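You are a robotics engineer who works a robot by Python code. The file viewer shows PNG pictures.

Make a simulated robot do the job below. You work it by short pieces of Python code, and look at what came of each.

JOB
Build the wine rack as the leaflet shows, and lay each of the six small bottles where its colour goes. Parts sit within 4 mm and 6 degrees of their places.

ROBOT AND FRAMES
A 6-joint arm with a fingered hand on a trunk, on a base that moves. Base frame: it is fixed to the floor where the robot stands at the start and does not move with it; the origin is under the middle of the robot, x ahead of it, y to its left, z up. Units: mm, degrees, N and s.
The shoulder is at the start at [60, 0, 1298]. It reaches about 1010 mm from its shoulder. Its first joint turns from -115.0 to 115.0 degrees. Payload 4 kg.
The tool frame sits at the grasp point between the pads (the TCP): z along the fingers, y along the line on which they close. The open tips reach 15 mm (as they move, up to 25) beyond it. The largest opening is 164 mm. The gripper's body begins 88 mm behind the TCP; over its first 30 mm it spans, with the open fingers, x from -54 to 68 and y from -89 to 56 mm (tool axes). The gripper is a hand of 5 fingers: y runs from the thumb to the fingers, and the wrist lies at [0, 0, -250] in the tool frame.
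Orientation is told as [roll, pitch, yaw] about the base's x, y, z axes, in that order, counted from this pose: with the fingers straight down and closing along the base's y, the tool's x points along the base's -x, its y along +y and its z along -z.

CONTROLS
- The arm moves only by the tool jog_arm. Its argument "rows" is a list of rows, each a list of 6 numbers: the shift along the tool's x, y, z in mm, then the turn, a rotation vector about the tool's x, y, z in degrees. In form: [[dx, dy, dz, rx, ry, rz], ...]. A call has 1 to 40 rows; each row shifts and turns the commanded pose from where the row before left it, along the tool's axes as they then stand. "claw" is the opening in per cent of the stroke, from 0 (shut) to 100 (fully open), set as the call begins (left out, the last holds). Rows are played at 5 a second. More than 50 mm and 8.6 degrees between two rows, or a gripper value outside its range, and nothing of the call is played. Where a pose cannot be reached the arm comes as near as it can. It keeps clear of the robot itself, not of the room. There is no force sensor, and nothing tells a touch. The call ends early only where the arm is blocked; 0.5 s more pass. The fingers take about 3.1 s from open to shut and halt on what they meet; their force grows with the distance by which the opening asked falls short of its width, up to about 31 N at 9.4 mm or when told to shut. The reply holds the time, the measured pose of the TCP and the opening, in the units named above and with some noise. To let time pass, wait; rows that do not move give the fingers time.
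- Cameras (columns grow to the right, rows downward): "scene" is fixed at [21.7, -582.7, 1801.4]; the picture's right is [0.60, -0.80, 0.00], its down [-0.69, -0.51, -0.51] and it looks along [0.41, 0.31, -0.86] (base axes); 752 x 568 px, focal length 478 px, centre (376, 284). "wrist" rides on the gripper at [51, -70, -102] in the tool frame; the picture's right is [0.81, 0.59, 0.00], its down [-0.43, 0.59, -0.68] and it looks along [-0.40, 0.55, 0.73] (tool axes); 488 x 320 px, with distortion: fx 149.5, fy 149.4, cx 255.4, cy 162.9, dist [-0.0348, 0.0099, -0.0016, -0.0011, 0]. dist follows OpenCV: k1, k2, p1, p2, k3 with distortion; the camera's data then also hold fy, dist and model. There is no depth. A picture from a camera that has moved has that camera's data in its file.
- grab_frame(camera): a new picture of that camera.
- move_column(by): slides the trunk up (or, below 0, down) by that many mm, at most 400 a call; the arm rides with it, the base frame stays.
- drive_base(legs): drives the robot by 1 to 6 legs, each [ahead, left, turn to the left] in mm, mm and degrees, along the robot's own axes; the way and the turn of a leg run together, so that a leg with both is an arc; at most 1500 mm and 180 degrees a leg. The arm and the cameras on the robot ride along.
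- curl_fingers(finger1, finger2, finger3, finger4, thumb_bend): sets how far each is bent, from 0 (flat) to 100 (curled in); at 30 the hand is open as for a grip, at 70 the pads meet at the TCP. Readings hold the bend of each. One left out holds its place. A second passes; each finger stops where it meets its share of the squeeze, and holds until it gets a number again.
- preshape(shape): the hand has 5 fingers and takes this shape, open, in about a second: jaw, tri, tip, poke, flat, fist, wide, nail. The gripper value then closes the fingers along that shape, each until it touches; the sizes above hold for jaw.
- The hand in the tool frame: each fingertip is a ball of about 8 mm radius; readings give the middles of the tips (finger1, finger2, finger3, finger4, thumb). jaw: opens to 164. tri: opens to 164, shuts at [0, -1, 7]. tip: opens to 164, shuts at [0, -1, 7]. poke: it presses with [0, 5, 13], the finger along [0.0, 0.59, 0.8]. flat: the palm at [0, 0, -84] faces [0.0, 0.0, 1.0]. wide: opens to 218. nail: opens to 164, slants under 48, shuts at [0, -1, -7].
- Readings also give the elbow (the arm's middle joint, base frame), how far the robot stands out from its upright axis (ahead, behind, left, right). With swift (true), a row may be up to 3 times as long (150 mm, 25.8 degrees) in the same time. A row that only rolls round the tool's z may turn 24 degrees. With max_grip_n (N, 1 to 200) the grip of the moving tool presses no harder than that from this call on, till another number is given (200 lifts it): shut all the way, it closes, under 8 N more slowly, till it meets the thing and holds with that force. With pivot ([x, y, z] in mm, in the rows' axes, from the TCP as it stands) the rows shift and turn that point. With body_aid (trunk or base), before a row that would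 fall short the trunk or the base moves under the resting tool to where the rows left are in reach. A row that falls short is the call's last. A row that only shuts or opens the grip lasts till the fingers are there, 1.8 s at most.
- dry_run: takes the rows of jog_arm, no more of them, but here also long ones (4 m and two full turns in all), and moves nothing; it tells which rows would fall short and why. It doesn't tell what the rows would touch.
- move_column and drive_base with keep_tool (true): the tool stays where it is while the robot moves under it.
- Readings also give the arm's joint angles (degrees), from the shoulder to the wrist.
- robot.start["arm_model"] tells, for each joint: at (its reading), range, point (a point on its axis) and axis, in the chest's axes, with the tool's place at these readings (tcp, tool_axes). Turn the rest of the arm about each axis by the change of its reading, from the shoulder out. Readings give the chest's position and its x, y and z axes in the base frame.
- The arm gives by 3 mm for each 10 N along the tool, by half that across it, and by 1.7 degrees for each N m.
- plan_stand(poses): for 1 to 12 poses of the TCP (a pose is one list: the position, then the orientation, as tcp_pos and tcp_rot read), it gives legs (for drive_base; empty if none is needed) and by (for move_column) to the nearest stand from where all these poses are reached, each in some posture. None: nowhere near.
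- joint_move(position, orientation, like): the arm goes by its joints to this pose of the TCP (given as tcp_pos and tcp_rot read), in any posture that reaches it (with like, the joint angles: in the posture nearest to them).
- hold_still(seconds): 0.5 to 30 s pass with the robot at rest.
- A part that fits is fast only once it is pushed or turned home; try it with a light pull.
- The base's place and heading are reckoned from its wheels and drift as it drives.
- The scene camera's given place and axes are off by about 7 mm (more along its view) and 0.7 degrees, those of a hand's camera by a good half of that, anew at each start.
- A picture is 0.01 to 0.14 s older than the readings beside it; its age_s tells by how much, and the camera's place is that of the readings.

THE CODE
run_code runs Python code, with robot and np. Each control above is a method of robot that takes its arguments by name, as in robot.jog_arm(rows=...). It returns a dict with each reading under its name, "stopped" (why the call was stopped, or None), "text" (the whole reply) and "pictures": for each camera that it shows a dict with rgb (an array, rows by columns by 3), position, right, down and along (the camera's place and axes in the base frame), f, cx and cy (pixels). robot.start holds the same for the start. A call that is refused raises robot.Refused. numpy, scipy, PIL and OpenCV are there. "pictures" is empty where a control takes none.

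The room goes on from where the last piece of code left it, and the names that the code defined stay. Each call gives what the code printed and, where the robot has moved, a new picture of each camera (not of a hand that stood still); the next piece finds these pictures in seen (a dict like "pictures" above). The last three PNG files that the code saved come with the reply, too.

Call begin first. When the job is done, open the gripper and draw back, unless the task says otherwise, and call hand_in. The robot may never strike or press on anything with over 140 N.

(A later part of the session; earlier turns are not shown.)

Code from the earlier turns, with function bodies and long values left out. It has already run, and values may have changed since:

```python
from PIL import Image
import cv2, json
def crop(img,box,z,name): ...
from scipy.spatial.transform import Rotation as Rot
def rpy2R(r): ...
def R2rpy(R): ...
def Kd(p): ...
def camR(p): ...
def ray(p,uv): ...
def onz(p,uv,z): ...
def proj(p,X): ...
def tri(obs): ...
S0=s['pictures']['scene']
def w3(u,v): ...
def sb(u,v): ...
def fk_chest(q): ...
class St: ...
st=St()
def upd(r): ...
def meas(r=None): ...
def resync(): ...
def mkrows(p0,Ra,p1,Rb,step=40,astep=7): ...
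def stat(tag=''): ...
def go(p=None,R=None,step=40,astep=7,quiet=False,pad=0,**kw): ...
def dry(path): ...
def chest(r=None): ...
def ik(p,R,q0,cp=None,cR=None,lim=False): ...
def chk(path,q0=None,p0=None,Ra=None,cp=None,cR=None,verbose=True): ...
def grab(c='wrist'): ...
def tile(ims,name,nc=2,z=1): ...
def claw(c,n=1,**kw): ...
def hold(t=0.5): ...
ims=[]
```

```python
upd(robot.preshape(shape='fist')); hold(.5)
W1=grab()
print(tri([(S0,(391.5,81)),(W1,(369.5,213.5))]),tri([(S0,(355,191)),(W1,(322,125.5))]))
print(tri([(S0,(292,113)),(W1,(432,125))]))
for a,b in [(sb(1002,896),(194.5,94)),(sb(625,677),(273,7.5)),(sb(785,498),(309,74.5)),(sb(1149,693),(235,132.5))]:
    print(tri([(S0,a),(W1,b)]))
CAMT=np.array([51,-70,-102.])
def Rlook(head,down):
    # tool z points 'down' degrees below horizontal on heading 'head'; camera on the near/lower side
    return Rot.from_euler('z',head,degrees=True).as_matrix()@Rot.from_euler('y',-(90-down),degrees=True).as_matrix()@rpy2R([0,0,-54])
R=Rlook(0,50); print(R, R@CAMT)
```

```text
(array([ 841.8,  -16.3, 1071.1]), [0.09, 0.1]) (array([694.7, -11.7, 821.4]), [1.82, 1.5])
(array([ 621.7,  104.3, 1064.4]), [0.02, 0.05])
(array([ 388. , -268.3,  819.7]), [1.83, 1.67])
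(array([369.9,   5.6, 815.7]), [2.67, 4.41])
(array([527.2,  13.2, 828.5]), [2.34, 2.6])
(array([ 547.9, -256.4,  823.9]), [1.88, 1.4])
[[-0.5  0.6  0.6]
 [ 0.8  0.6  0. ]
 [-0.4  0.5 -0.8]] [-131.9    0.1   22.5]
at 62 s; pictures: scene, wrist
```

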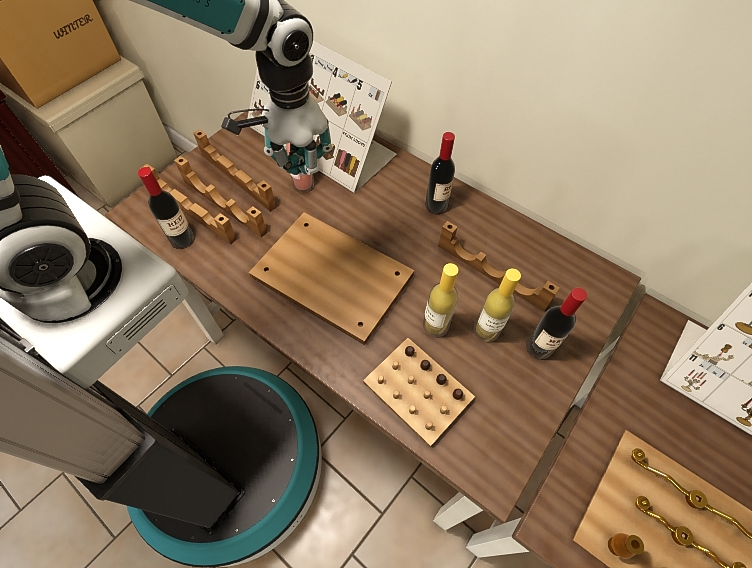

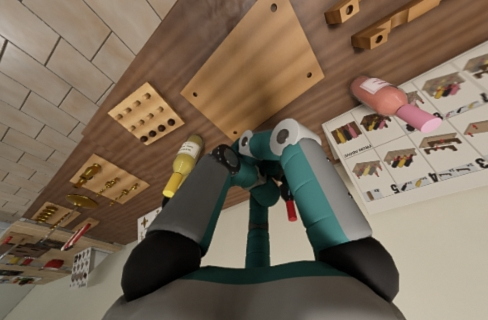

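```python
R=Rlook(0,50)
path=[([600,-30,1180],R),([760,20,1150],R),([765,160,1150],R),([770,300,1150],R)]
ok,q=chk(path)
LV=[]
if ok:
    go(*path[0])
    for p,Rr in path[1:]:
        go(p,Rr); hold(.5); LV.append(grab())
def rect(p,O,U,V,w,h,sc=3):
    # plane picture: O top-left, U right, V down (unit), size in mm
    xs,ys=np.meshgrid(np.arange(int(w*sc))/sc,np.arange(int(h*sc))/sc)
    X=np.array(O)+xs.reshape(-1,1)*np.array(U)+ys.reshape(-1,1)*np.array(V)
    c=(X-np.array(p['position']))@camR(p)
    K,d=Kd(p); x=c[:,0]/c[:,2];y=c[:,1]/c[:,2];r2=x*x+y*y
    g=1+d[0]*r2+d[1]*r2*r2+d[4]*r2**3
    u=K[0,0]*(x*g+2*d[2]*x*y+d[3]*(r2+2*x*x))+K[0,2]; v=K[1,1]*(y*g+d[2]*(r2+2*y*y)+2*d[3]*x*y)+K[1,2]
    u[c[:,2]<=1]=-9
    return cv2.remap(p['rgb'],u.reshape(xs.shape).astype(np.float32),v.reshape(xs.shape).astype(np.float32),cv2.INTER_CUBIC)
LU=np.array([-0.03,-1,0.]);LV_=np.array([-0.49,0.015,-0.87]);LO=np.array([858,420,1075.])
tile([rect(p,LO,LU,LV_,450,310,2) for p in LV],'a.png',2)
```

```text
[ 600.  -30. 1180.] [ 34.2 -22.2 -60.9] q [  4.7   6.2   0.  131.5  53.5   3.8 -92.9] margin 15.5 (j4) err 0.0 dq 47
[ 760.   20. 1150.] [ 34.2 -22.2 -60.9] q [ -2.   30.1   0.  102.   -9.2   8.  -25.3] margin 20.8 (j4) err 0.0 dq 22
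[ 765.  160. 1150.] [ 34.2 -22.2 -60.9] q [-16.4  33.7   0.   95.9 -42.8  15.4  18.5] margin 45.8 (j4) err 0.0 dq 17
[ 770.  300. 1150.] [ 34.2 -22.2 -60.9] q [-28.7  42.    0.   81.7 -43.7  26.5  27.3] margin 53.3 (j2) err 0.0 dq 4
 t 65.5 pos [599.6, -29.1, 1181.3] rot [33.7, -21.9, -60.8] err [-0.4  0.9  1.3] [ 0.   0.5 -0.1] grip 0.1 q [4.5, 6.2, 0.0, 131.0, 42.0, 4.4, -81.2] 
 t 67.8 pos [760.8, 19.3, 1148.6] rot [34.1, -22.2, -60.8] err [ 0.8 -0.7 -1.4] [-0.   0.1  0.1] grip 0.1 q [-2.1, 30.1, 0.0, 101.7, -9.4, 8.2, -25.1] 
 t 69.6 pos [764.8, 160.5, 1150.6] rot [33.9, -22.4, -61.0] err [-0.2  0.5  0.6] [-0.3  0.1 -0.2] grip 0.1 q [-16.3, 33.5, 0.0, 95.7, -41.8, 15.8, 17.4] 
 t 72.2 pos [770.7, 301.8, 1150.4] rot [34.1, -22.2, -61.0] err [0.7 1.8 0.4] [-0.   0.1 -0.1] grip 0.1 q [-28.6, 41.9, 0.0, 81.5, -43.2, 26.7, 26.7]
at 73 s; pictures: scene, wrist, a.png
```

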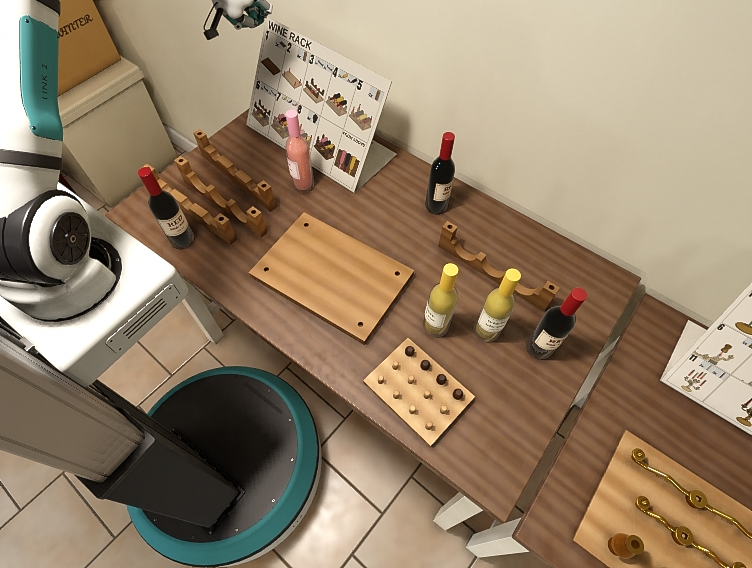

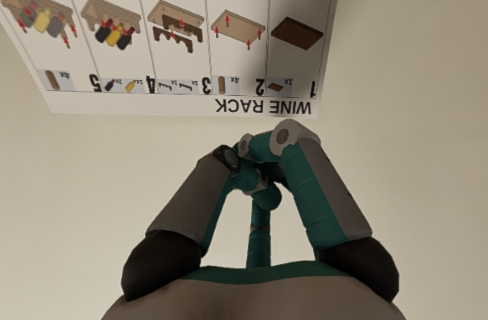

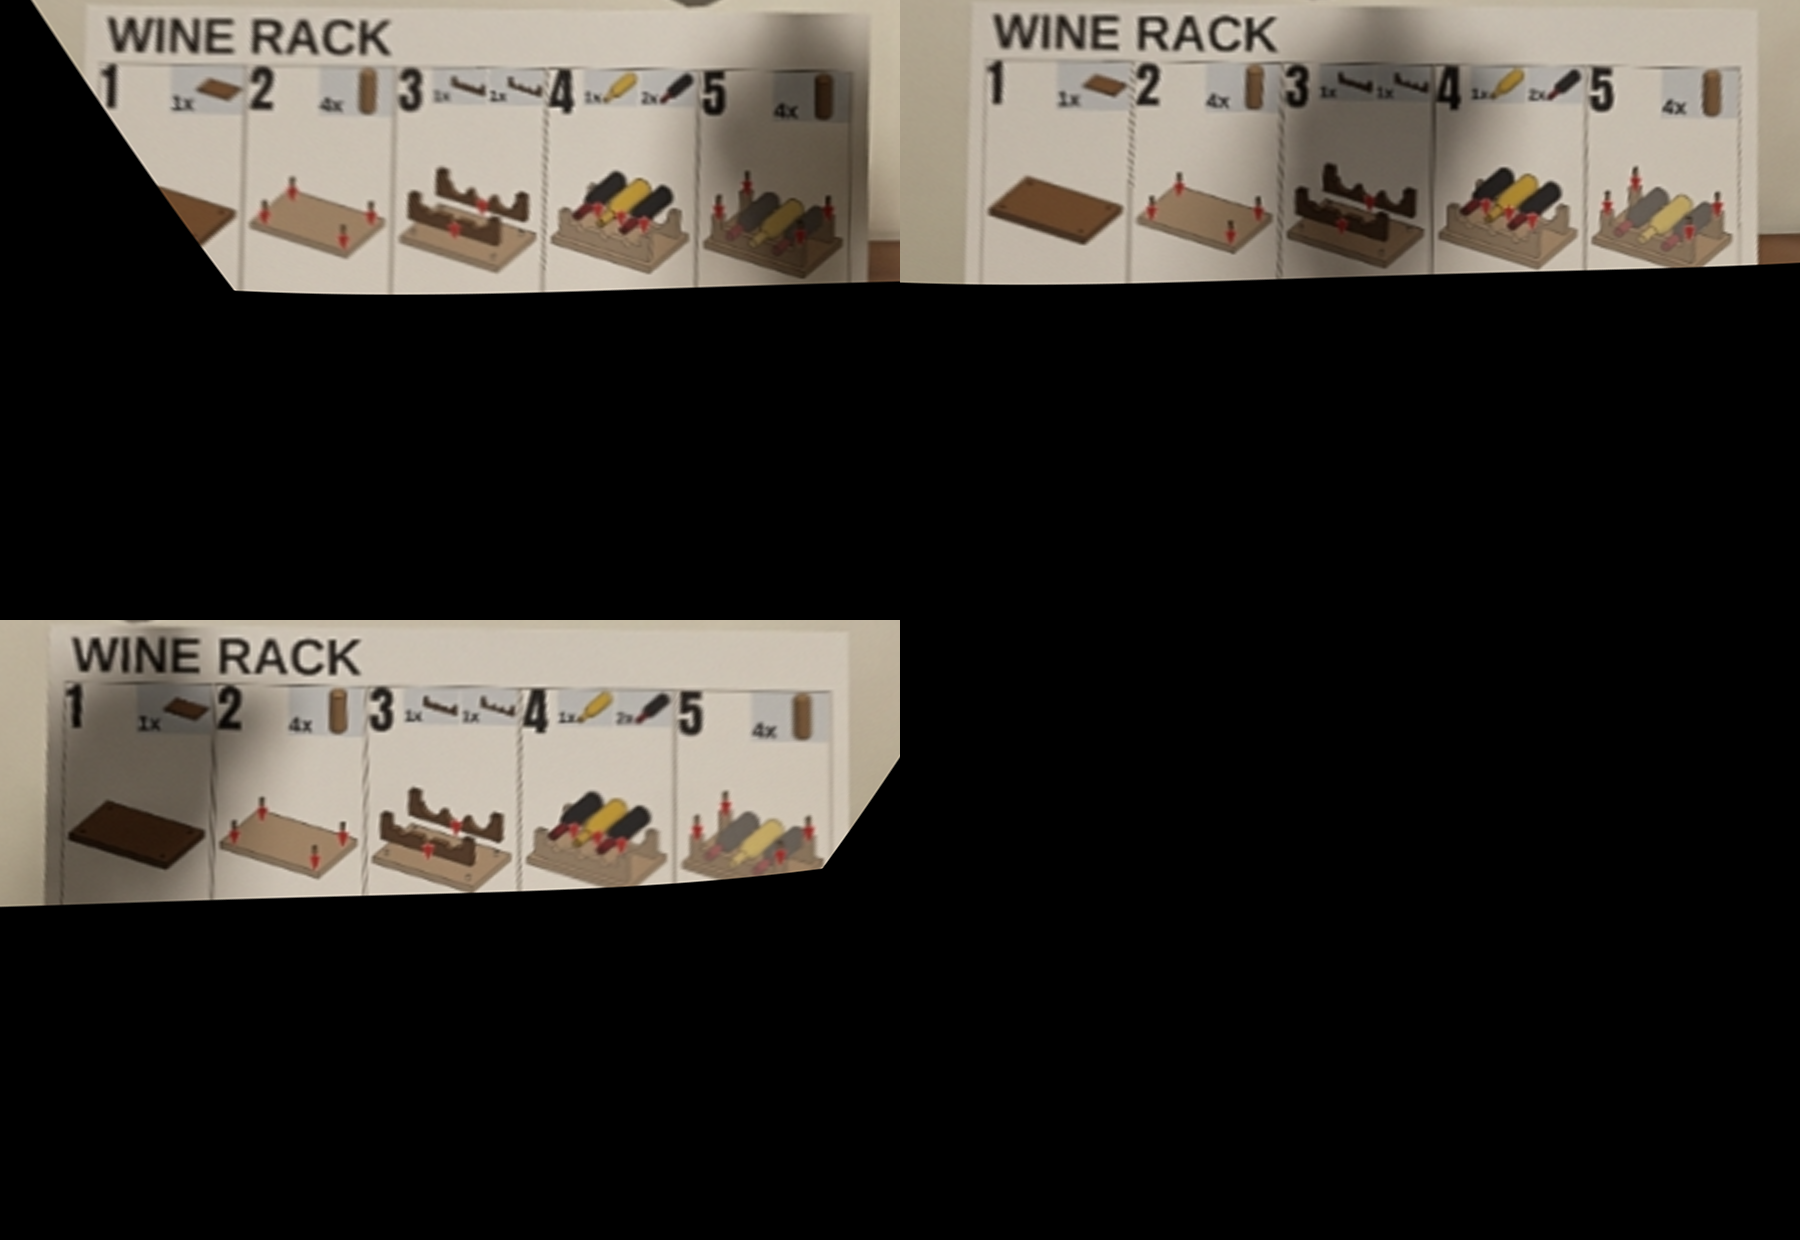

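```python
R=Rlook(0,50)
path=[([715,280,1100],R),([712,280,1000],R)]
ok,q=chk(path)
if ok:
    go(*path[0]);go(*path[1]); hold(.5); LV.append(grab())
Image.fromarray(rect(LV[-1],LO+LV_*130,LU,LV_,450,190,4)).save('a.png')
```

```text
[ 715.  280. 1100.] [ 34.2 -22.2 -60.9] q [-29.3  38.2   0.   96.7 -65.2  20.3  51.1] margin 50.3 (j4) err 0.0 dq 13
[ 712.  280. 1000.] [ 34.2 -22.2 -60.9] q [-29.5  49.2   0.   95.  -91.6  18.4  79.2] margin 50.4 (j4) err 0.0 dq 10
 t 73.7 pos [716.4, 280.1, 1100.8] rot [34.1, -22.2, -61.0] err [1.4 0.1 0.8] [-0.   0.1 -0.1] grip 0.1 q [-29.4, 38.6, 0.0, 95.8, -63.8, 20.6, 49.7] 
 t 74.8 pos [712.8, 281.2, 1002.4] rot [34.1, -22.2, -61.0] err [0.8 1.2 2.4] [-0.   0.1 -0.1] grip 0.1 q [-29.7, 49.4, 0.0, 94.3, -89.4, 18.6, 77.0]
at 75 s; pictures: scene, wrist, a.png
```

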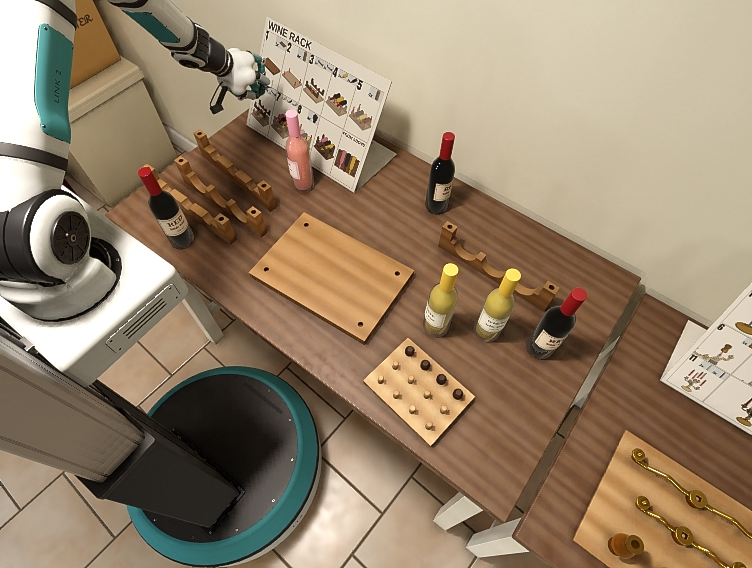

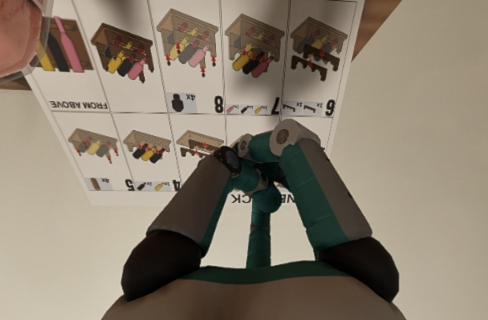

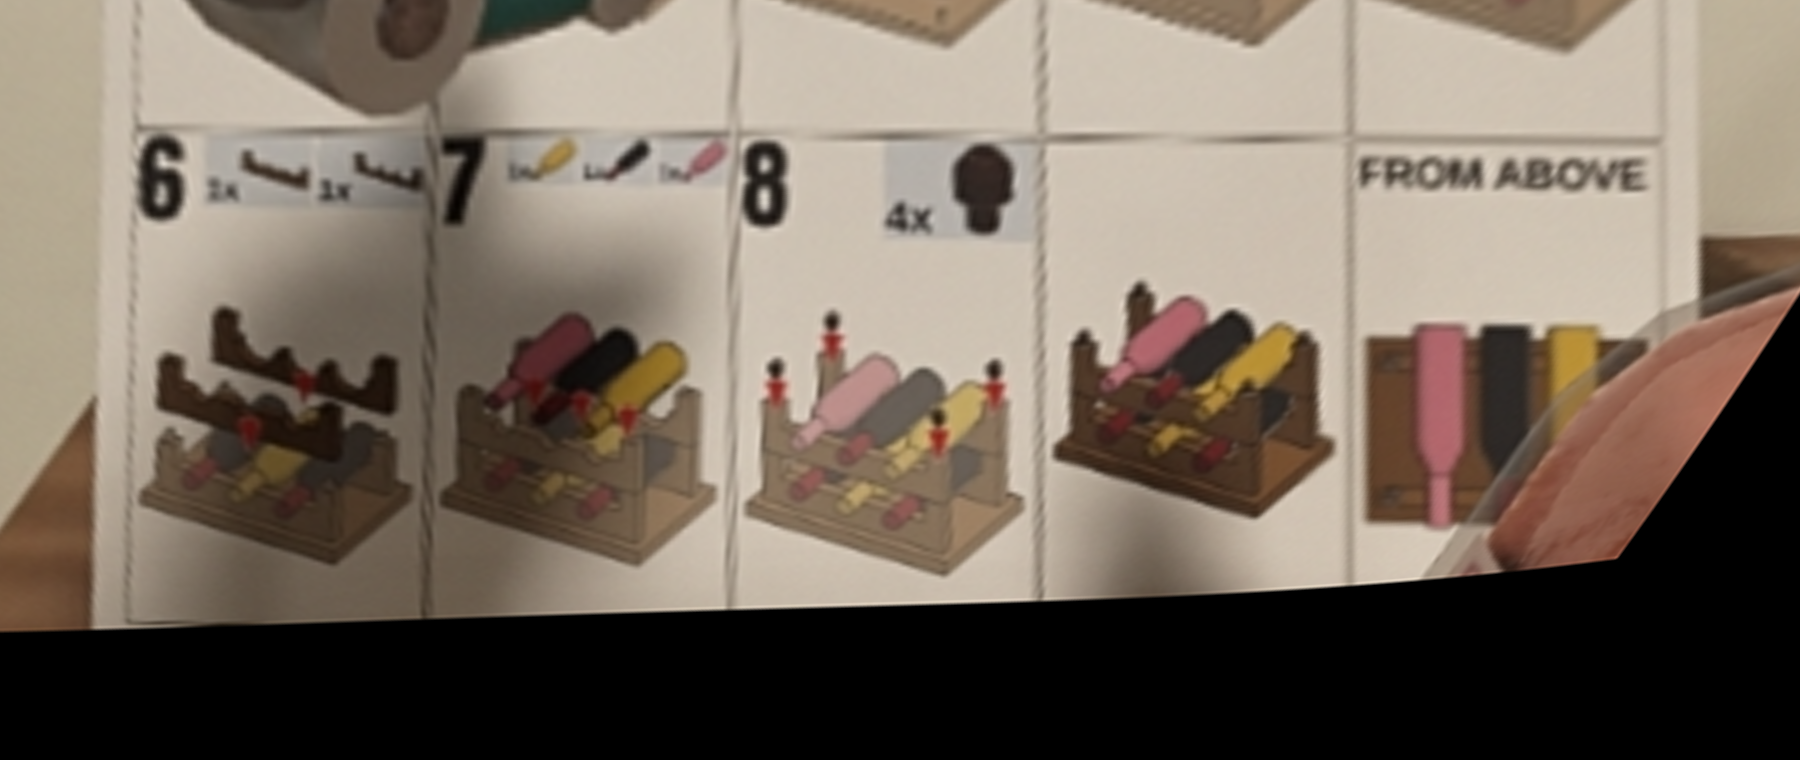

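```python
R=Rlook(0,50)
R2=Rlook(12,55)
path=[([730,280,1160],R),([740,0,1160],R),([715,-5,1100],R2),([705,-5,985],R2)]
ok,q=chk(path)
if ok:
    for p in path: go(*p)
    hold(.5); LV.append(grab())
Image.fromarray(rect(LV[-1],LO+LV_*130+LU*230,LU,LV_,220,190,6)).save('a.png')
```

```text
[ 730.  280. 1160.] [ 34.2 -22.2 -60.9] q [-28.6  34.2   0.   93.1 -49.2  23.9  33.4] margin 51.5 (j4) err 0.0 dq 10
[ 740.    0. 1160.] [ 34.2 -22.2 -60.9] q [  0.5  26.2   0.  106.2   3.3   7.4 -39.6] margin 40.7 (j4) err 0.0 dq 22
[ 715.   -5. 1100.] [ 29.5 -19.7 -47.2] q [  4.4  30.7   0.  107.4  50.6  12.2 -99.4] margin 39.6 (j4) err 0.0 dq 38
[705.  -5. 985.] [ 29.5 -19.7 -47.2] q [   4.4   43.8    0.   107.1  117.3   10.7 -167.2] margin 4.8 (j7) err 0.0 dq 25
 t 76.8 pos [731.6, 280.8, 1160.4] rot [34.1, -22.2, -61.0] err [1.6 0.8 0.4] [-0.   0.1 -0.1] grip 0.1 q [-28.6, 34.7, 0.0, 92.1, -48.1, 24.4, 32.1] 
 t 79.0 pos [740.4, 0.3, 1159.9] rot [34.1, -22.1, -61.0] err [ 0.4  0.3 -0.1] [ 0.1  0.1 -0.1] grip 0.1 q [0.1, 26.5, 0.0, 105.7, 0.6, 7.8, -36.5] 
 t 80.3 pos [716.6, -5.3, 1099.0] rot [29.5, -19.8, -47.5] err [ 1.6 -0.3 -1. ] [-0.1 -0.  -0.3] grip 0.1 q [3.9, 30.9, 0.0, 107.1, 49.3, 11.9, -97.8] 
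 t 81.5 pos [706.0, -4.6, 987.1] rot [29.4, -19.5, -47.4] err [1.  0.4 2.1] [ 0.1  0.2 -0.2] grip 0.1 q [4.0, 43.7, 0.0, 106.9, 116.3, 10.1, -165.7]
at 82 s; pictures: scene, wrist, a.png
```

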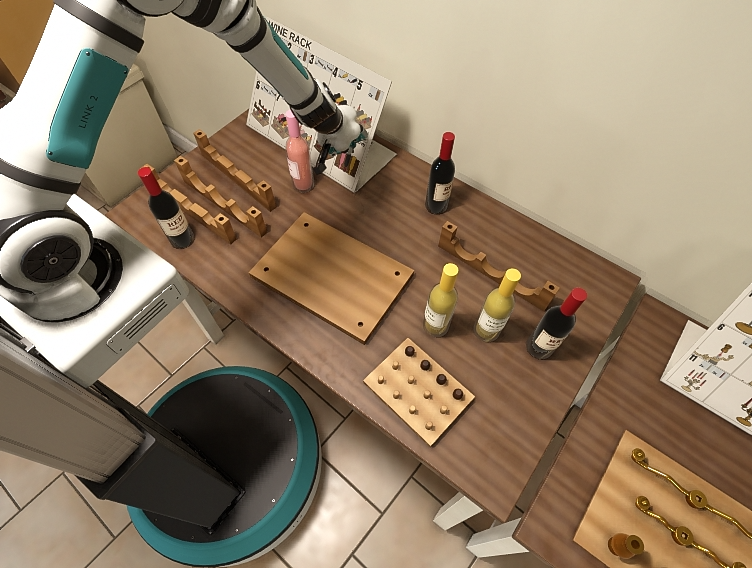

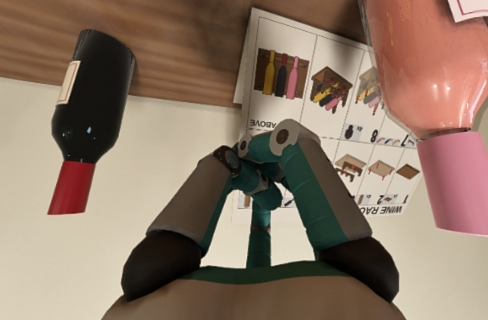

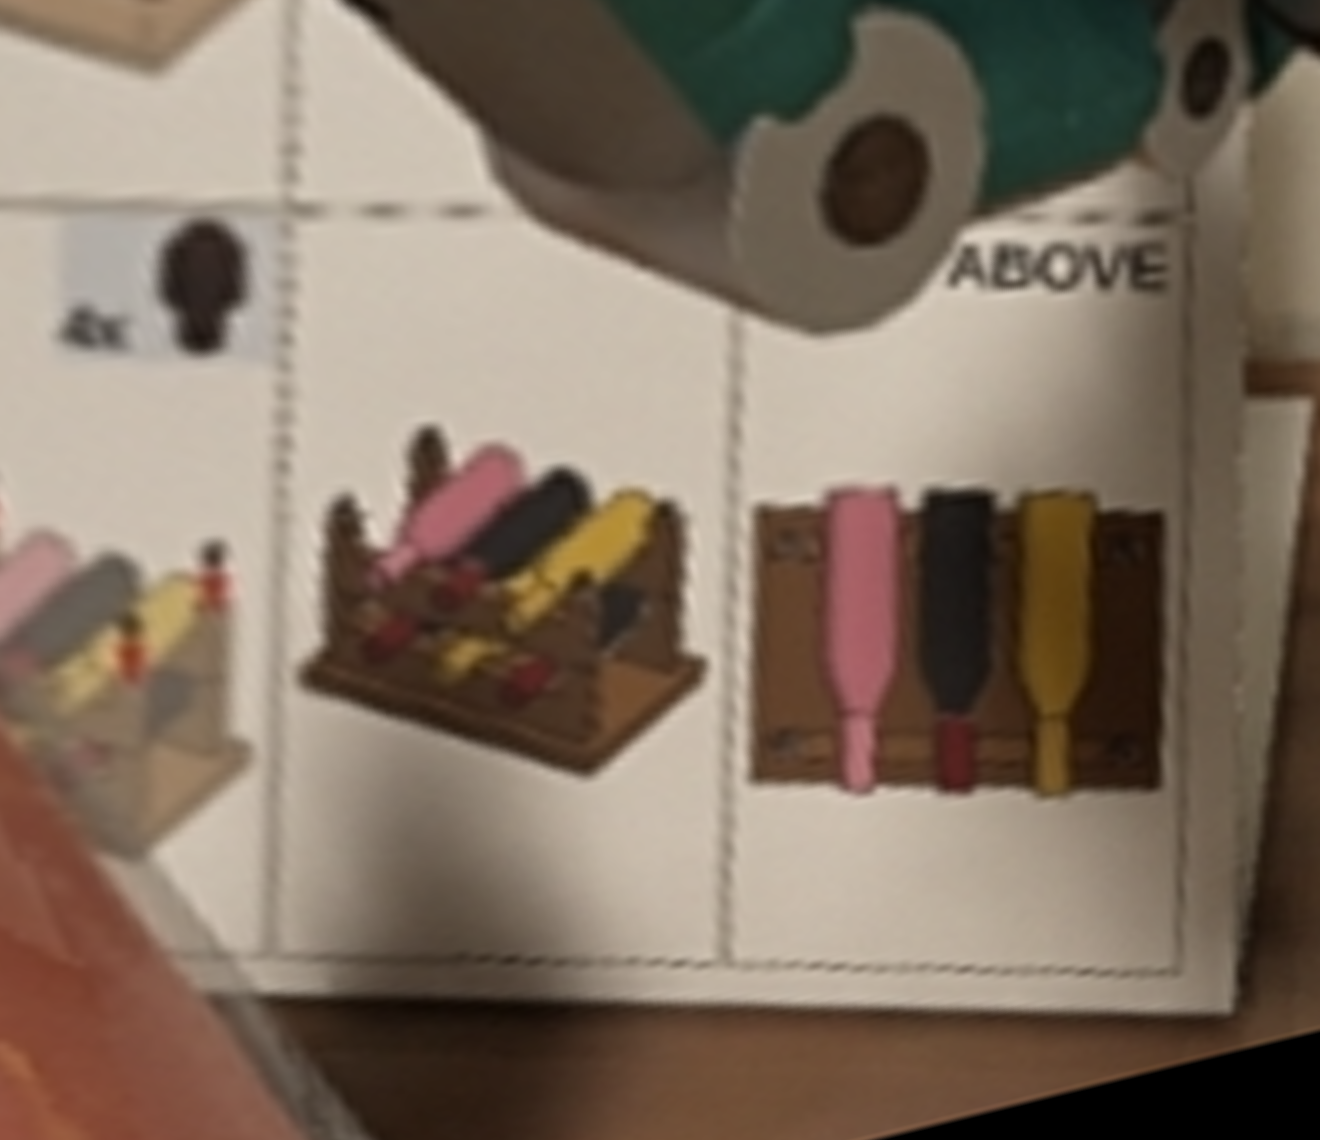

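```python
go([715,-5,1100],R2); go([680,-40,1170],Rlook(0,58));
path=[([520,-100,1150],[0,0,-54]),([450,-130,1000],[0,0,-54])]
ok,q=chk(path); assert ok
for p in path: go(*p)
CV=[]
views=[([450,-130,1000],[0,0,-54]),([450,-130,1000],[0,0,0]),([450,-130,1000],[0,0,40]),([450,-130,1000],[0,0,-20]),([450,-130,1000],[0,0,-100]),([450,-130,1000],[0,0,-150]),([450,-130,1000],[0,0,-200]),([450,-130,1000],[0,0,-240])]
ok,q=chk(views); assert ok
for p in views:
    go(*p,quiet=True); hold(.6); c=grab(); c['meas']=meas(); CV.append(c)
stat()
tile([c['rgb'] for c in CV],'a.png',3,1.2)
```

```text
t 83.3 pos [714.7, -7.7, 1100.4] rot [29.4, -19.7, -47.3] err [-0.3 -2.7  0.4] [-0.1  0.1 -0.1] grip 0.1 q [4.2, 30.8, 0.0, 107.2, 48.7, 12.1, -97.3] 
 t 84.4 pos [679.2, -40.8, 1170.9] rot [27.0, -18.0, -58.8] err [-0.8 -0.8  0.9] [ 0.2 -0.1 -0.4] grip 0.1 q [5.0, 19.5, 0.0, 111.2, 9.0, 17.5, -48.5] 
[ 520. -100. 1150.] [  0.   0. -54.] q [ 12.6  15.5   0.  114.    0.1  50.4 -48.7] margin 30.6 (j6) err 0.0 dq 7
[ 450. -130. 1000.] [  0.   0. -54.] q [ 18.8  27.    0.  126.6   0.2  26.3 -55. ] margin 20.4 (j4) err 0.0 dq 5
 t 86.0 pos [518.8, -101.3, 1149.5] rot [0.1, 0.0, -54.0] err [-1.2 -1.3 -0.5] [ 0.1 -0.1  0. ] grip 0.1 q [12.5, 15.5, 0.0, 114.0, 0.1, 50.4, -48.6] 
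 t 87.7 pos [450.1, -130.5, 999.2] rot [0.0, 0.2, -53.9] err [ 0.1 -0.5 -0.8] [0.2 0.1 0.1] grip 0.1 q [18.6, 27.0, 0.0, 126.4, 0.2, 26.7, -54.9] 
[ 450. -130. 1000.] [  0.   0. -54.] q [ 18.7  27.    0.  126.7   0.2  26.3 -54.9] margin 20.3 (j4) err 0.0 dq 0
[ 450. -130. 1000.] [0. 0. 0.] q [  18.7   27.     0.   126.7    0.2   26.3 -108.9] margin 20.3 (j4) err 0.0 dq 7
[ 450. -130. 1000.] [ 0.  0. 40.] q [  18.7   27.     0.   126.7    0.2   26.3 -148.9] margin 20.3 (j4) err 0.0 dq 7
[ 450. -130. 1000.] [  0.   0. -20.] q [ 18.7  27.    0.  126.7   0.2  26.3 -88.9] margin 20.3 (j4) err 0.0 dq 7
[ 450. -130. 1000.] [   0.    0. -100.] q [ 18.7  27.    0.  126.7   0.2  26.3  -8.9] margin 20.3 (j4) err 0.0 dq 7
[ 450. -130. 1000.] [   0.    0. -150.] q [ 18.7  27.    0.  126.7   0.2  26.3  41.1] margin 20.3 (j4) err 0.0 dq 6
[ 450. -130. 1000.] [  0.   0. 160.] q [ 18.7  27.    0.  126.7   0.2  26.3  91.1] margin 20.3 (j4) err 0.0 dq 6
[ 450. -130. 1000.] [  0.   0. 120.] q [ 18.7  27.    0.  126.7   0.2  26.3 131.1] margin 20.3 (j4) err 0.0 dq 7
 t 108.4 pos [449.3, -129.8, 999.9] rot [0.2, -0.3, 120.1] err [-0.7  0.2 -0.1] [0.2 0.3 0.1] grip 0.1 q [18.7, 26.9, 0.0, 126.4, 0.2, 27.0, 131.0]
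at 108 s; pictures: scene, wrist, a.png
```

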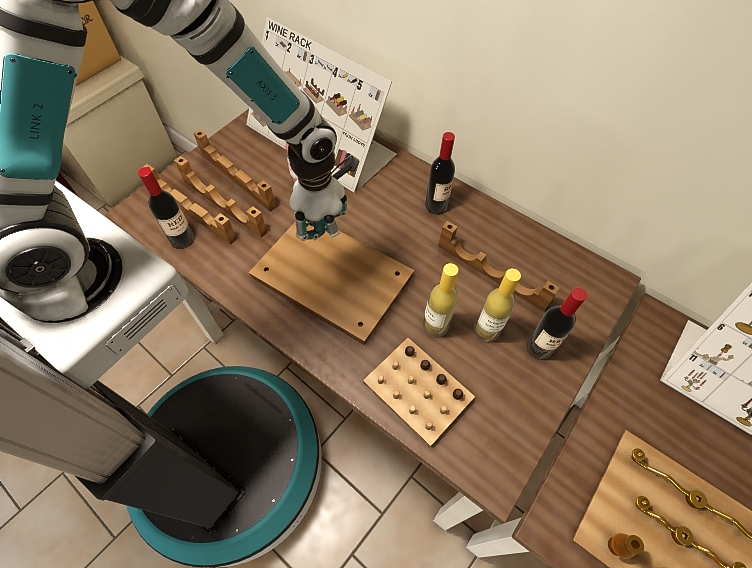

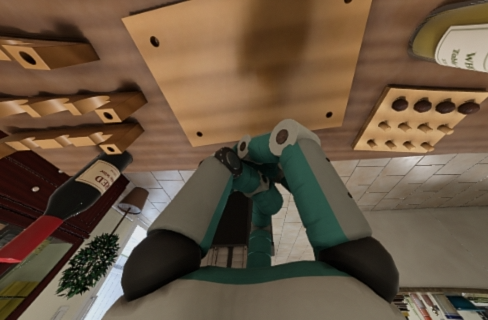

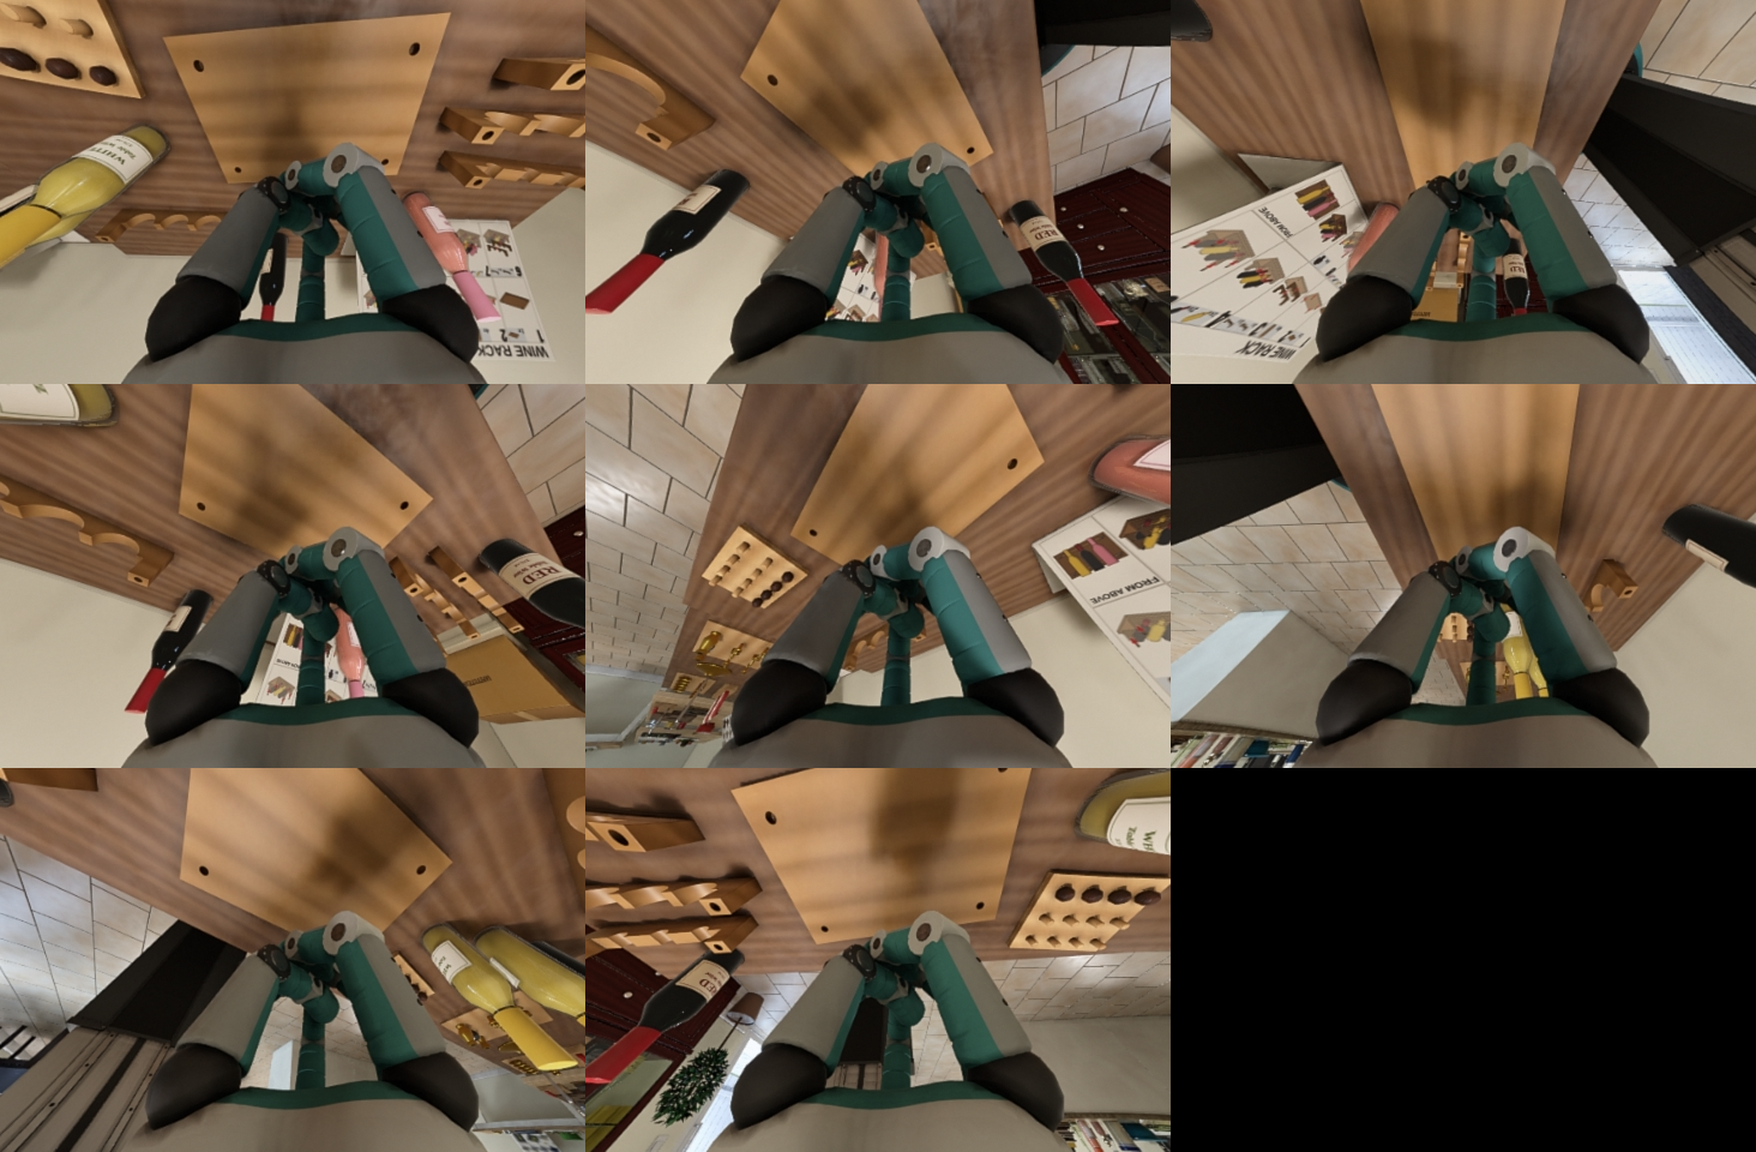

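```python
def Rz(a): return Rot.from_euler('z',a,degrees=True).as_matrix()
def viewpose(X,yaw,h=80,off=35,tilt=0,side=0):
    # TCP pose from which X is seen in the free upper half of the wrist picture
    R=rpy2R([0,0,yaw]); u=R@np.array([-51,70,0.]);u/=np.linalg.norm(u); v=np.cross([0,0,1],u)
    Q=Rot.from_rotvec(v*tilt,degrees=True).as_matrix()
    return np.array(X)+Q@(u*off+v*side+np.array([0,0,h])),Q@R
HFL=np.array([368,2,826.]);HFR=np.array([385,-270,826.]);HBL=np.array([527,13,826.]);HBR=np.array([547,-257,826.])
views=[viewpose(HFL,-240,90),viewpose(HFL,-170,90),viewpose(HFL,-110,90),viewpose(HFL,-54,90),viewpose(HFL,-54,100,tilt=-25),viewpose(HFL,-54,100,tilt=20),
       viewpose(HFR,-54,90),viewpose(HFR,0,90,tilt=0),viewpose(HFR,30,90),viewpose(HBR,30,90),viewpose(HBR,-30,90),viewpose(HBR,-54,100,tilt=-25),viewpose(HBL,-54,90,off=20,side=-25),viewpose(HBL,-120,90),viewpose(HBL,-200,90),viewpose(HBL,-235,90,side=30)]
ok,q=chk(views)
obst={'pink':(635,118),'red1':(312,250),'y1':(491,-406)}
for p,R in views:
    c=p+R@CAMT; w=p+R@np.array([0,0,-100])
    print(p,c,{k:(int(np.linalg.norm(c[:2]-v)),int(np.linalg.norm(w[:2]-v))) for k,v in obst.items()})
```

```text
[333.2   5.7 916. ] [  0.   0. 120.] q [ -0.9  33.7   0.  145.8   7.8   0.4 143.2] margin 1.2 (j4) err 0.0 dq 7
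[352.6 -29.4 916. ] [   0.    0. -170.] q [  6.   34.3   0.  142.6   1.3   3.   72.7] margin 1.5 (j4) err 0.0 dq 8
[387.5 -27.  916. ] [   0.    0. -110.] q [  5.   35.6   0.  137.2   0.5   7.1  14.5] margin 5.0 (j4) err 0.0 dq 7
[403.   2. 916.] [  0.   0. -54.] q [ -0.1  36.2   0.  134.9   0.4   8.7 -36.3] margin 10.1 (j4) err 0.0 dq 6
[357.5   2.  931.4] [ 20.7 -14.4 -56.6] q [ -0.3  35.9   0.  156.5   0.2 -37.6 -35.9] margin -9.5 (j4) err 0.0 dq 13
[435.1   1.9 908. ] [-16.4  11.6 -55.7] q [ -0.1  47.    0.  113.2   0.2  39.7 -36.1] margin -5.1 (j4) err 0.0 dq 13
[ 420. -270.  916.] [  0.   0. -54.] q [ 37.2  42.9   0.  116.3   0.3  20.8 -73.5] margin 27.7 (j4) err 0.0 dq 9
[ 405.6 -241.7  916. ] [0. 0. 0.] q [  35.3   40.9    0.   121.4    0.4   17.6 -125.6] margin 25.6 (j4) err 0.0 dq 7
[ 388.7 -235.2  916. ] [ 0.  0. 30.] q [  35.9   39.8    0.   124.5    0.4   15.7 -156.3] margin 15.7 (j7) err 0.0 dq 6
[ 550.7 -222.2  916. ] [ 0.  0. 30.] q [  24.6   50.3    0.    98.9    0.2   30.8 -144.8] margin 18.6 (j7) err 0.0 dq 6
[ 579.  -242.8  916. ] [  0.   0. -30.] q [ 25.3  53.8   0.   91.2   0.2  34.9 -85.4] margin 33.8 (j7) err 0.0 dq 7
[ 536.5 -257.   931.4] [ 20.7 -14.4 -56.6] q [  35.    44.2    0.   115.6   93.2   14.1 -161.7] margin 10.3 (j7) err 0.0 dq 33
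[547. -12. 916.] [  0.   0. -54.] q [  1.6  45.7   0.  109.5   0.1  24.7 -37.7] margin 23.6 (j7) err 0.0 dq 33
[541.2 -19.  916. ] [   0.    0. -120.] q [  2.4  45.2   0.  110.6   0.2  24.1  27.4] margin 36.4 (j4) err 0.0 dq 7
[498.   -6.5 916. ] [  0.   0. 160.] q [  1.   41.9   0.  118.7   0.2  19.3 108.8] margin 28.3 (j4) err 0.0 dq 7
[491.4 -16.3 916. ] [  0.   0. 125.] q [  2.4  41.5   0.  119.8   0.2  18.6 142.5] margin 27.2 (j4) err 0.0 dq 7
[333.2   5.7 916. ] [ 419.3   -3.5 1018. ] {'pink': (247, 322), 'red1': (275, 245), 'y1': (408, 440)}
[352.6 -29.4 916. ] [ 390.7   48.4 1018. ] {'pink': (254, 318), 'red1': (216, 282), 'y1': (465, 401)}
[387.5 -27.  916. ] [ 339.2   44.8 1018. ] {'pink': (304, 286), 'red1': (206, 287), 'y1': (475, 392)}
[403.   2. 916.] [ 316.4    2.1 1018. ] {'pink': (339, 259), 'red1': (247, 264), 'y1': (443, 417)}
[357.5   2.  931.4] [235.9   2.2 987.3] {'pink': (415, 340), 'red1': (259, 247), 'y1': (481, 444)}
[435.1   1.9 908. ] [ 388.6    2.  1033.5] {'pink': (272, 202), 'red1': (259, 293), 'y1': (420, 408)}
[ 420. -270.  916.] [ 333.4 -269.9 1018. ] {'pink': (491, 443), 'red1': (520, 531), 'y1': (208, 153)}
[ 405.6 -241.7  916. ] [ 354.6 -311.7 1018. ] {'pink': (513, 426), 'red1': (563, 500), 'y1': (165, 185)}
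[ 388.7 -235.2  916. ] [ 379.5 -321.3 1018. ] {'pink': (508, 430), 'red1': (575, 491), 'y1': (139, 199)}
[ 550.7 -222.2  916. ] [ 541.5 -308.3 1018. ] {'pink': (436, 350), 'red1': (603, 529), 'y1': (109, 193)}
[ 579.  -242.8  916. ] [ 499.8 -277.9 1018. ] {'pink': (418, 365), 'red1': (560, 560), 'y1': (128, 185)}
[ 536.5 -257.   931.4] [ 414.9 -256.8  987.3] {'pink': (434, 400), 'red1': (517, 538), 'y1': (167, 149)}
[547. -12. 916.] [ 460.4  -11.9 1018. ] {'pink': (217, 157), 'red1': (301, 351), 'y1': (395, 397)}
[541.2 -19.  916. ] [ 506.1   60.2 1018. ] {'pink': (141, 166), 'red1': (271, 353), 'y1': (466, 390)}
[498.   -6.5 916. ] [ 569.8   41.8 1018. ] {'pink': (100, 185), 'red1': (331, 316), 'y1': (454, 399)}
[491.4 -16.3 916. ] [ 578.  -18. 1018.] {'pink': (147, 196), 'red1': (377, 321), 'y1': (397, 389)}
at 108 s; pictures: none, as the robot has not moved
```

```python
r=upd(robot.drive_base(legs=[[-60,0,0]],keep_tool=True)); stat()
r=upd(robot.move_column(by=-100,keep_tool=True)); stat()
print(r['text'])
for i in range(5):
    r=hold(.5); print(r['tcp_pos'],r['tcp_rot'],r['robot x, y, heading'],r['chest position'])
```

```text
t 110.9 pos [448.1, -130.1, 999.9] rot [0.2, -0.3, 120.1] err [-1.9 -0.1 -0.1] [0.2 0.3 0.1] grip 0.1 q [16.2, 32.4, 0.0, 115.8, 0.2, 32.0, 133.5] 
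 t 113.1 pos [449.5, -129.8, 1002.1] rot [0.1, -0.2, 120.1] err [-0.5  0.2  2.1] [0.1 0.2 0.1] grip 0.1 q [16.3, 20.2, 0.0, 115.6, 0.2, 44.4, 133.5] 
time_s: 113.1
tcp_pos: [449.5, -129.8, 1002.1]
tcp_rot: [0.1, -0.2, 120.1]
grip_width: 0.1
shape: fist
bend: [82.0, 83.0, 79.0, 81.0, 100.0]
fingertips: [[-8.8, -16.2, -18.5], [5.6, -11.3, -18.0], [1.5, 7.8, -15.0], [2.6, -0.8, -16.7], [-0.4, 17.7, -36.0]]
joint angles: [16.3, 20.2, 0.0, 115.6, 0.2, 44.4, 133.5]
elbow: [152.1, -41.9, 1515.1]
trunk travel left (down, up): [-726.0, 264.0]
robot x, y, heading: [-61.7, -4.1, 0.1]
stands out: [627.0, 331.0, 308.0, 308.0]
chest position: [-60.8, -1.1, 1197.2]
chest axes: [[1.0, 0.0002, -0.0012], [-0.0002, 1.0, -0.0004], [0.0012, 0.0004, 1.0]]
[449.5, -129.7, 1001.7] [0.1, -0.3, 120.1] [-61.7, -4.1, 0.1] [-60.8, -1.1, 1197.2]
[449.4, -129.7, 1001.6] [0.1, -0.3, 120.1] [-61.7, -4.1, 0.1] [-60.8, -1.1, 1197.1]
[449.4, -129.7, 1001.6] [0.1, -0.3, 120.1] [-61.7, -4.1, 0.1] [-60.8, -1.1, 1197.1]
[449.4, -129.7, 1001.6] [0.1, -0.3, 120.1] [-61.7, -4.1, 0.1] [-60.8, -1.1, 1197.1]
[449.4, -129.7, 1001.6] [0.1, -0.3, 120.1] [-61.7, -4.1, 0.1] [-60.8, -1.1, 1197.1]
at 116 s; pictures: scene, wrist
```

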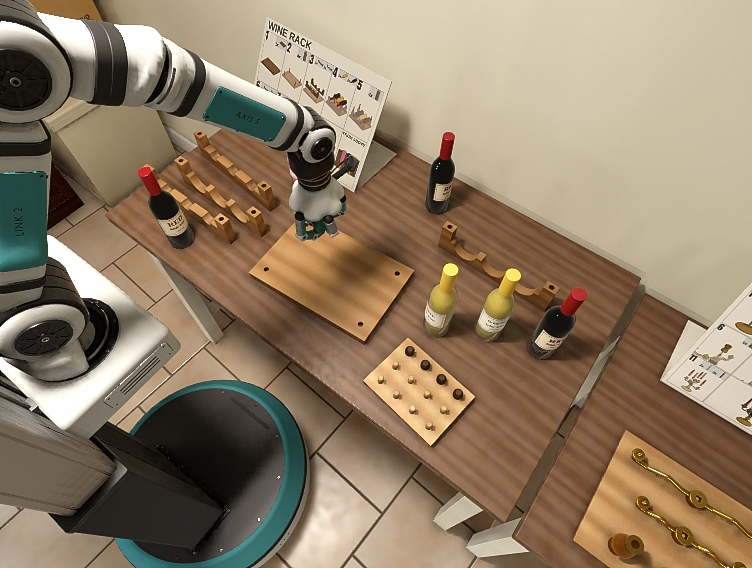

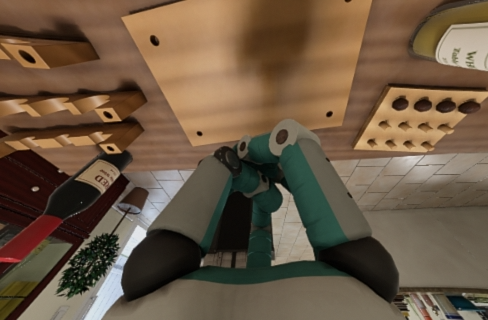

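```python
resync(); st.R=rpy2R([0,0,120]); st.p=np.array([450,-130,1000.])
upd(robot.preshape(shape='jaw')); claw(4,2); hold(.5)
views=[viewpose(HFL,-240,90),viewpose(HFL,-170,90),viewpose(HFL,-110,90),viewpose(HFL,-54,90),viewpose(HFL,-54,100,tilt=20),([450,-130,930],rpy2R([0,0,-54])),
       viewpose(HFR,-54,90),viewpose(HFR,0,90),viewpose([430,-200,826],20,90),viewpose(HBR,-54,90,side=30),viewpose(HBR,-54,100,tilt=-25,side=30),viewpose([500,-130,826],-54,120,tilt=-25),viewpose(HBL,-54,90,off=20,side=-25),viewpose(HBL,-105,90,side=-20),
       ([450,-130,930],rpy2R([0,0,-130])),([440,-130,930],rpy2R([0,0,-235])),viewpose([450,-130,826],-235,170,tilt=-20),viewpose([450,-130,826],-235,170,tilt=20,off=60)]
ok,q=chk(views); print(ok)
for p,R in views:
    p=np.array(p);c=p+R@CAMT; w=p+R@np.array([0,0,-100])
    print(p,c,{k:(int(np.linalg.norm(c[:2]-v)),int(np.linalg.norm(w[:2]-v))) for k,v in obst.items()})
```

```text
[333.2   5.7 916. ] [  0.   0. 120.] q [ -1.   16.9   0.  140.1   0.2  22.9 150.9] margin 6.9 (j4) err 0.0 dq 6
[352.6 -29.4 916. ] [   0.    0. -170.] q [  4.8  18.9   0.  136.7   0.2  24.4  75.1] margin 7.2 (j4) err 0.0 dq 8
[387.5 -27.  916. ] [   0.    0. -110.] q [  4.   22.3   0.  130.6   0.2  27.   15.9] margin 11.0 (j4) err 0.0 dq 7
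[403.   2. 916.] [  0.   0. -54.] q [ -0.3  23.7   0.  128.1   0.1  28.1 -35.8] margin 16.7 (j4) err 0.0 dq 6
[435.1   1.9 908. ] [-16.4  11.6 -55.7] q [ -0.2  38.8   0.  105.2   0.2  55.9 -35.9] margin 25.1 (j6) err 0.0 dq 9
[ 450. -130.  930.] [  0.   0. -54.] q [ 16.1  28.6   0.  116.1   0.2  35.2 -52.2] margin 30.4 (j6) err 0.0 dq 6
[ 420. -270.  916.] [  0.   0. -54.] q [ 32.7  33.7   0.  109.9   0.2  36.3 -68.9] margin 31.7 (j4) err 0.0 dq 4
[ 405.6 -241.7  916. ] [0. 0. 0.] q [  30.8   30.8    0.   115.2    0.2   33.9 -120.9] margin 31.8 (j4) err 0.0 dq 7
[ 439.7 -166.4  916. ] [ 0.  0. 20.] q [  20.7   30.6    0.   115.6    0.2   33.7 -130.9] margin 31.2 (j4) err 0.0 dq 3
[ 582. -227.  916.] [  0.   0. -54.] q [ 21.3  49.    0.   81.4   0.1  49.5 -57.4] margin 31.5 (j6) err 0.0 dq 7
[ 536.5 -227.   931.4] [ 20.7 -14.4 -56.6] q [  27.8   33.4    0.   112.3   44.6   16.4 -104.8] margin 34.7 (j4) err 0.0 dq 24
[ 481.  -130.   949.5] [ 20.7 -14.4 -56.6] q [  19.1   21.7    0.   129.2   56.9    9.6 -109.9] margin 17.8 (j4) err 0.0 dq 6
[547. -12. 916.] [  0.   0. -54.] q [  1.3  39.1   0.   99.9   0.1  40.9 -37.3] margin 23.5 (j4) err 0.0 dq 43
[533.4 -26.8 916. ] [   0.    0. -105.] q [  2.9  37.6   0.  102.7   0.1  39.6  12.1] margin 40.3 (j6) err 0.0 dq 6
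[ 450. -130.  930.] [   0.    0. -130.] q [ 16.1  28.6   0.  116.1   0.2  35.2  23.8] margin 30.9 (j4) err 0.0 dq 4
[ 440. -130.  930.] [  0.   0. 125.] q [ 16.5  27.6   0.  117.9   0.2  34.4 128.4] margin 29.1 (j4) err 0.0 dq 7
[ 475.2 -130.5  997.7] [ 16.4 -11.6 123.3] q [ 13.3  36.    0.   93.4  -4.3  70.2 133.9] margin 10.8 (j6) err 0.0 dq 12
[ 335.5 -127.8  965.2] [-16.4  11.6 123.3] q [ 26.8   4.5   0.  149.3  47.5  11.7  72.7] margin -2.3 (j4) err 0.0 dq 35
False
[333.2   5.7 916. ] [ 419.3   -3.5 1018. ] {'pink': (247, 322), 'red1': (275, 245), 'y1': (408, 440)}
[352.6 -29.4 916. ] [ 390.7   48.4 1018. ] {'pink': (254, 318), 'red1': (216, 282), 'y1': (465, 401)}
[387.5 -27.  916. ] [ 339.2   44.8 1018. ] {'pink': (304, 286), 'red1': (206, 287), 'y1': (475, 392)}
[403.   2. 916.] [ 316.4    2.1 1018. ] {'pink': (339, 259), 'red1': (247, 264), 'y1': (443, 417)}
[435.1   1.9 908. ] [ 388.6    2.  1033.5] {'pink': (272, 202), 'red1': (259, 293), 'y1': (420, 408)}
[ 450 -130  930] [ 363.4 -129.9 1032. ] {'pink': (367, 309), 'red1': (383, 404), 'y1': (304, 279)}
[ 420. -270.  916.] [ 333.4 -269.9 1018. ] {'pink': (491, 443), 'red1': (520, 531), 'y1': (208, 153)}
[ 405.6 -241.7  916. ] [ 354.6 -311.7 1018. ] {'pink': (513, 426), 'red1': (563, 500), 'y1': (165, 185)}
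[ 439.7 -166.4  916. ] [ 415.7 -249.6 1018. ] {'pink': (428, 344), 'red1': (510, 435), 'y1': (173, 245)}
[ 582. -227.  916.] [ 495.4 -226.9 1018. ] {'pink': (372, 349), 'red1': (510, 548), 'y1': (179, 200)}
[ 536.5 -227.   931.4] [ 414.9 -226.8  987.3] {'pink': (409, 372), 'red1': (487, 510), 'y1': (194, 179)}
[ 481.  -130.   949.5] [ 359.4 -129.8 1005.4] {'pink': (370, 316), 'red1': (382, 400), 'y1': (305, 280)}
[547. -12. 916.] [ 460.4  -11.9 1018. ] {'pink': (217, 157), 'red1': (301, 351), 'y1': (395, 397)}
[533.4 -26.8 916. ] [ 479.    40.6 1018. ] {'pink': (174, 176), 'red1': (267, 354), 'y1': (446, 381)}
[ 450 -130  930] [ 429.2  -45.9 1032. ] {'pink': (263, 309), 'red1': (318, 404), 'y1': (365, 279)}
[ 440 -130  930] [ 526.6 -131.6 1032. ] {'pink': (272, 315), 'red1': (437, 400), 'y1': (276, 280)}
[ 475.2 -130.5  997.7] [ 591.5 -132.7 1063.9] {'pink': (254, 278), 'red1': (473, 429), 'y1': (291, 275)}
[ 335.5 -127.8  965.2] [ 382.  -128.7 1090.7] {'pink': (353, 414), 'red1': (385, 377), 'y1': (297, 337)}
at 121 s; pictures: scene, wrist
```

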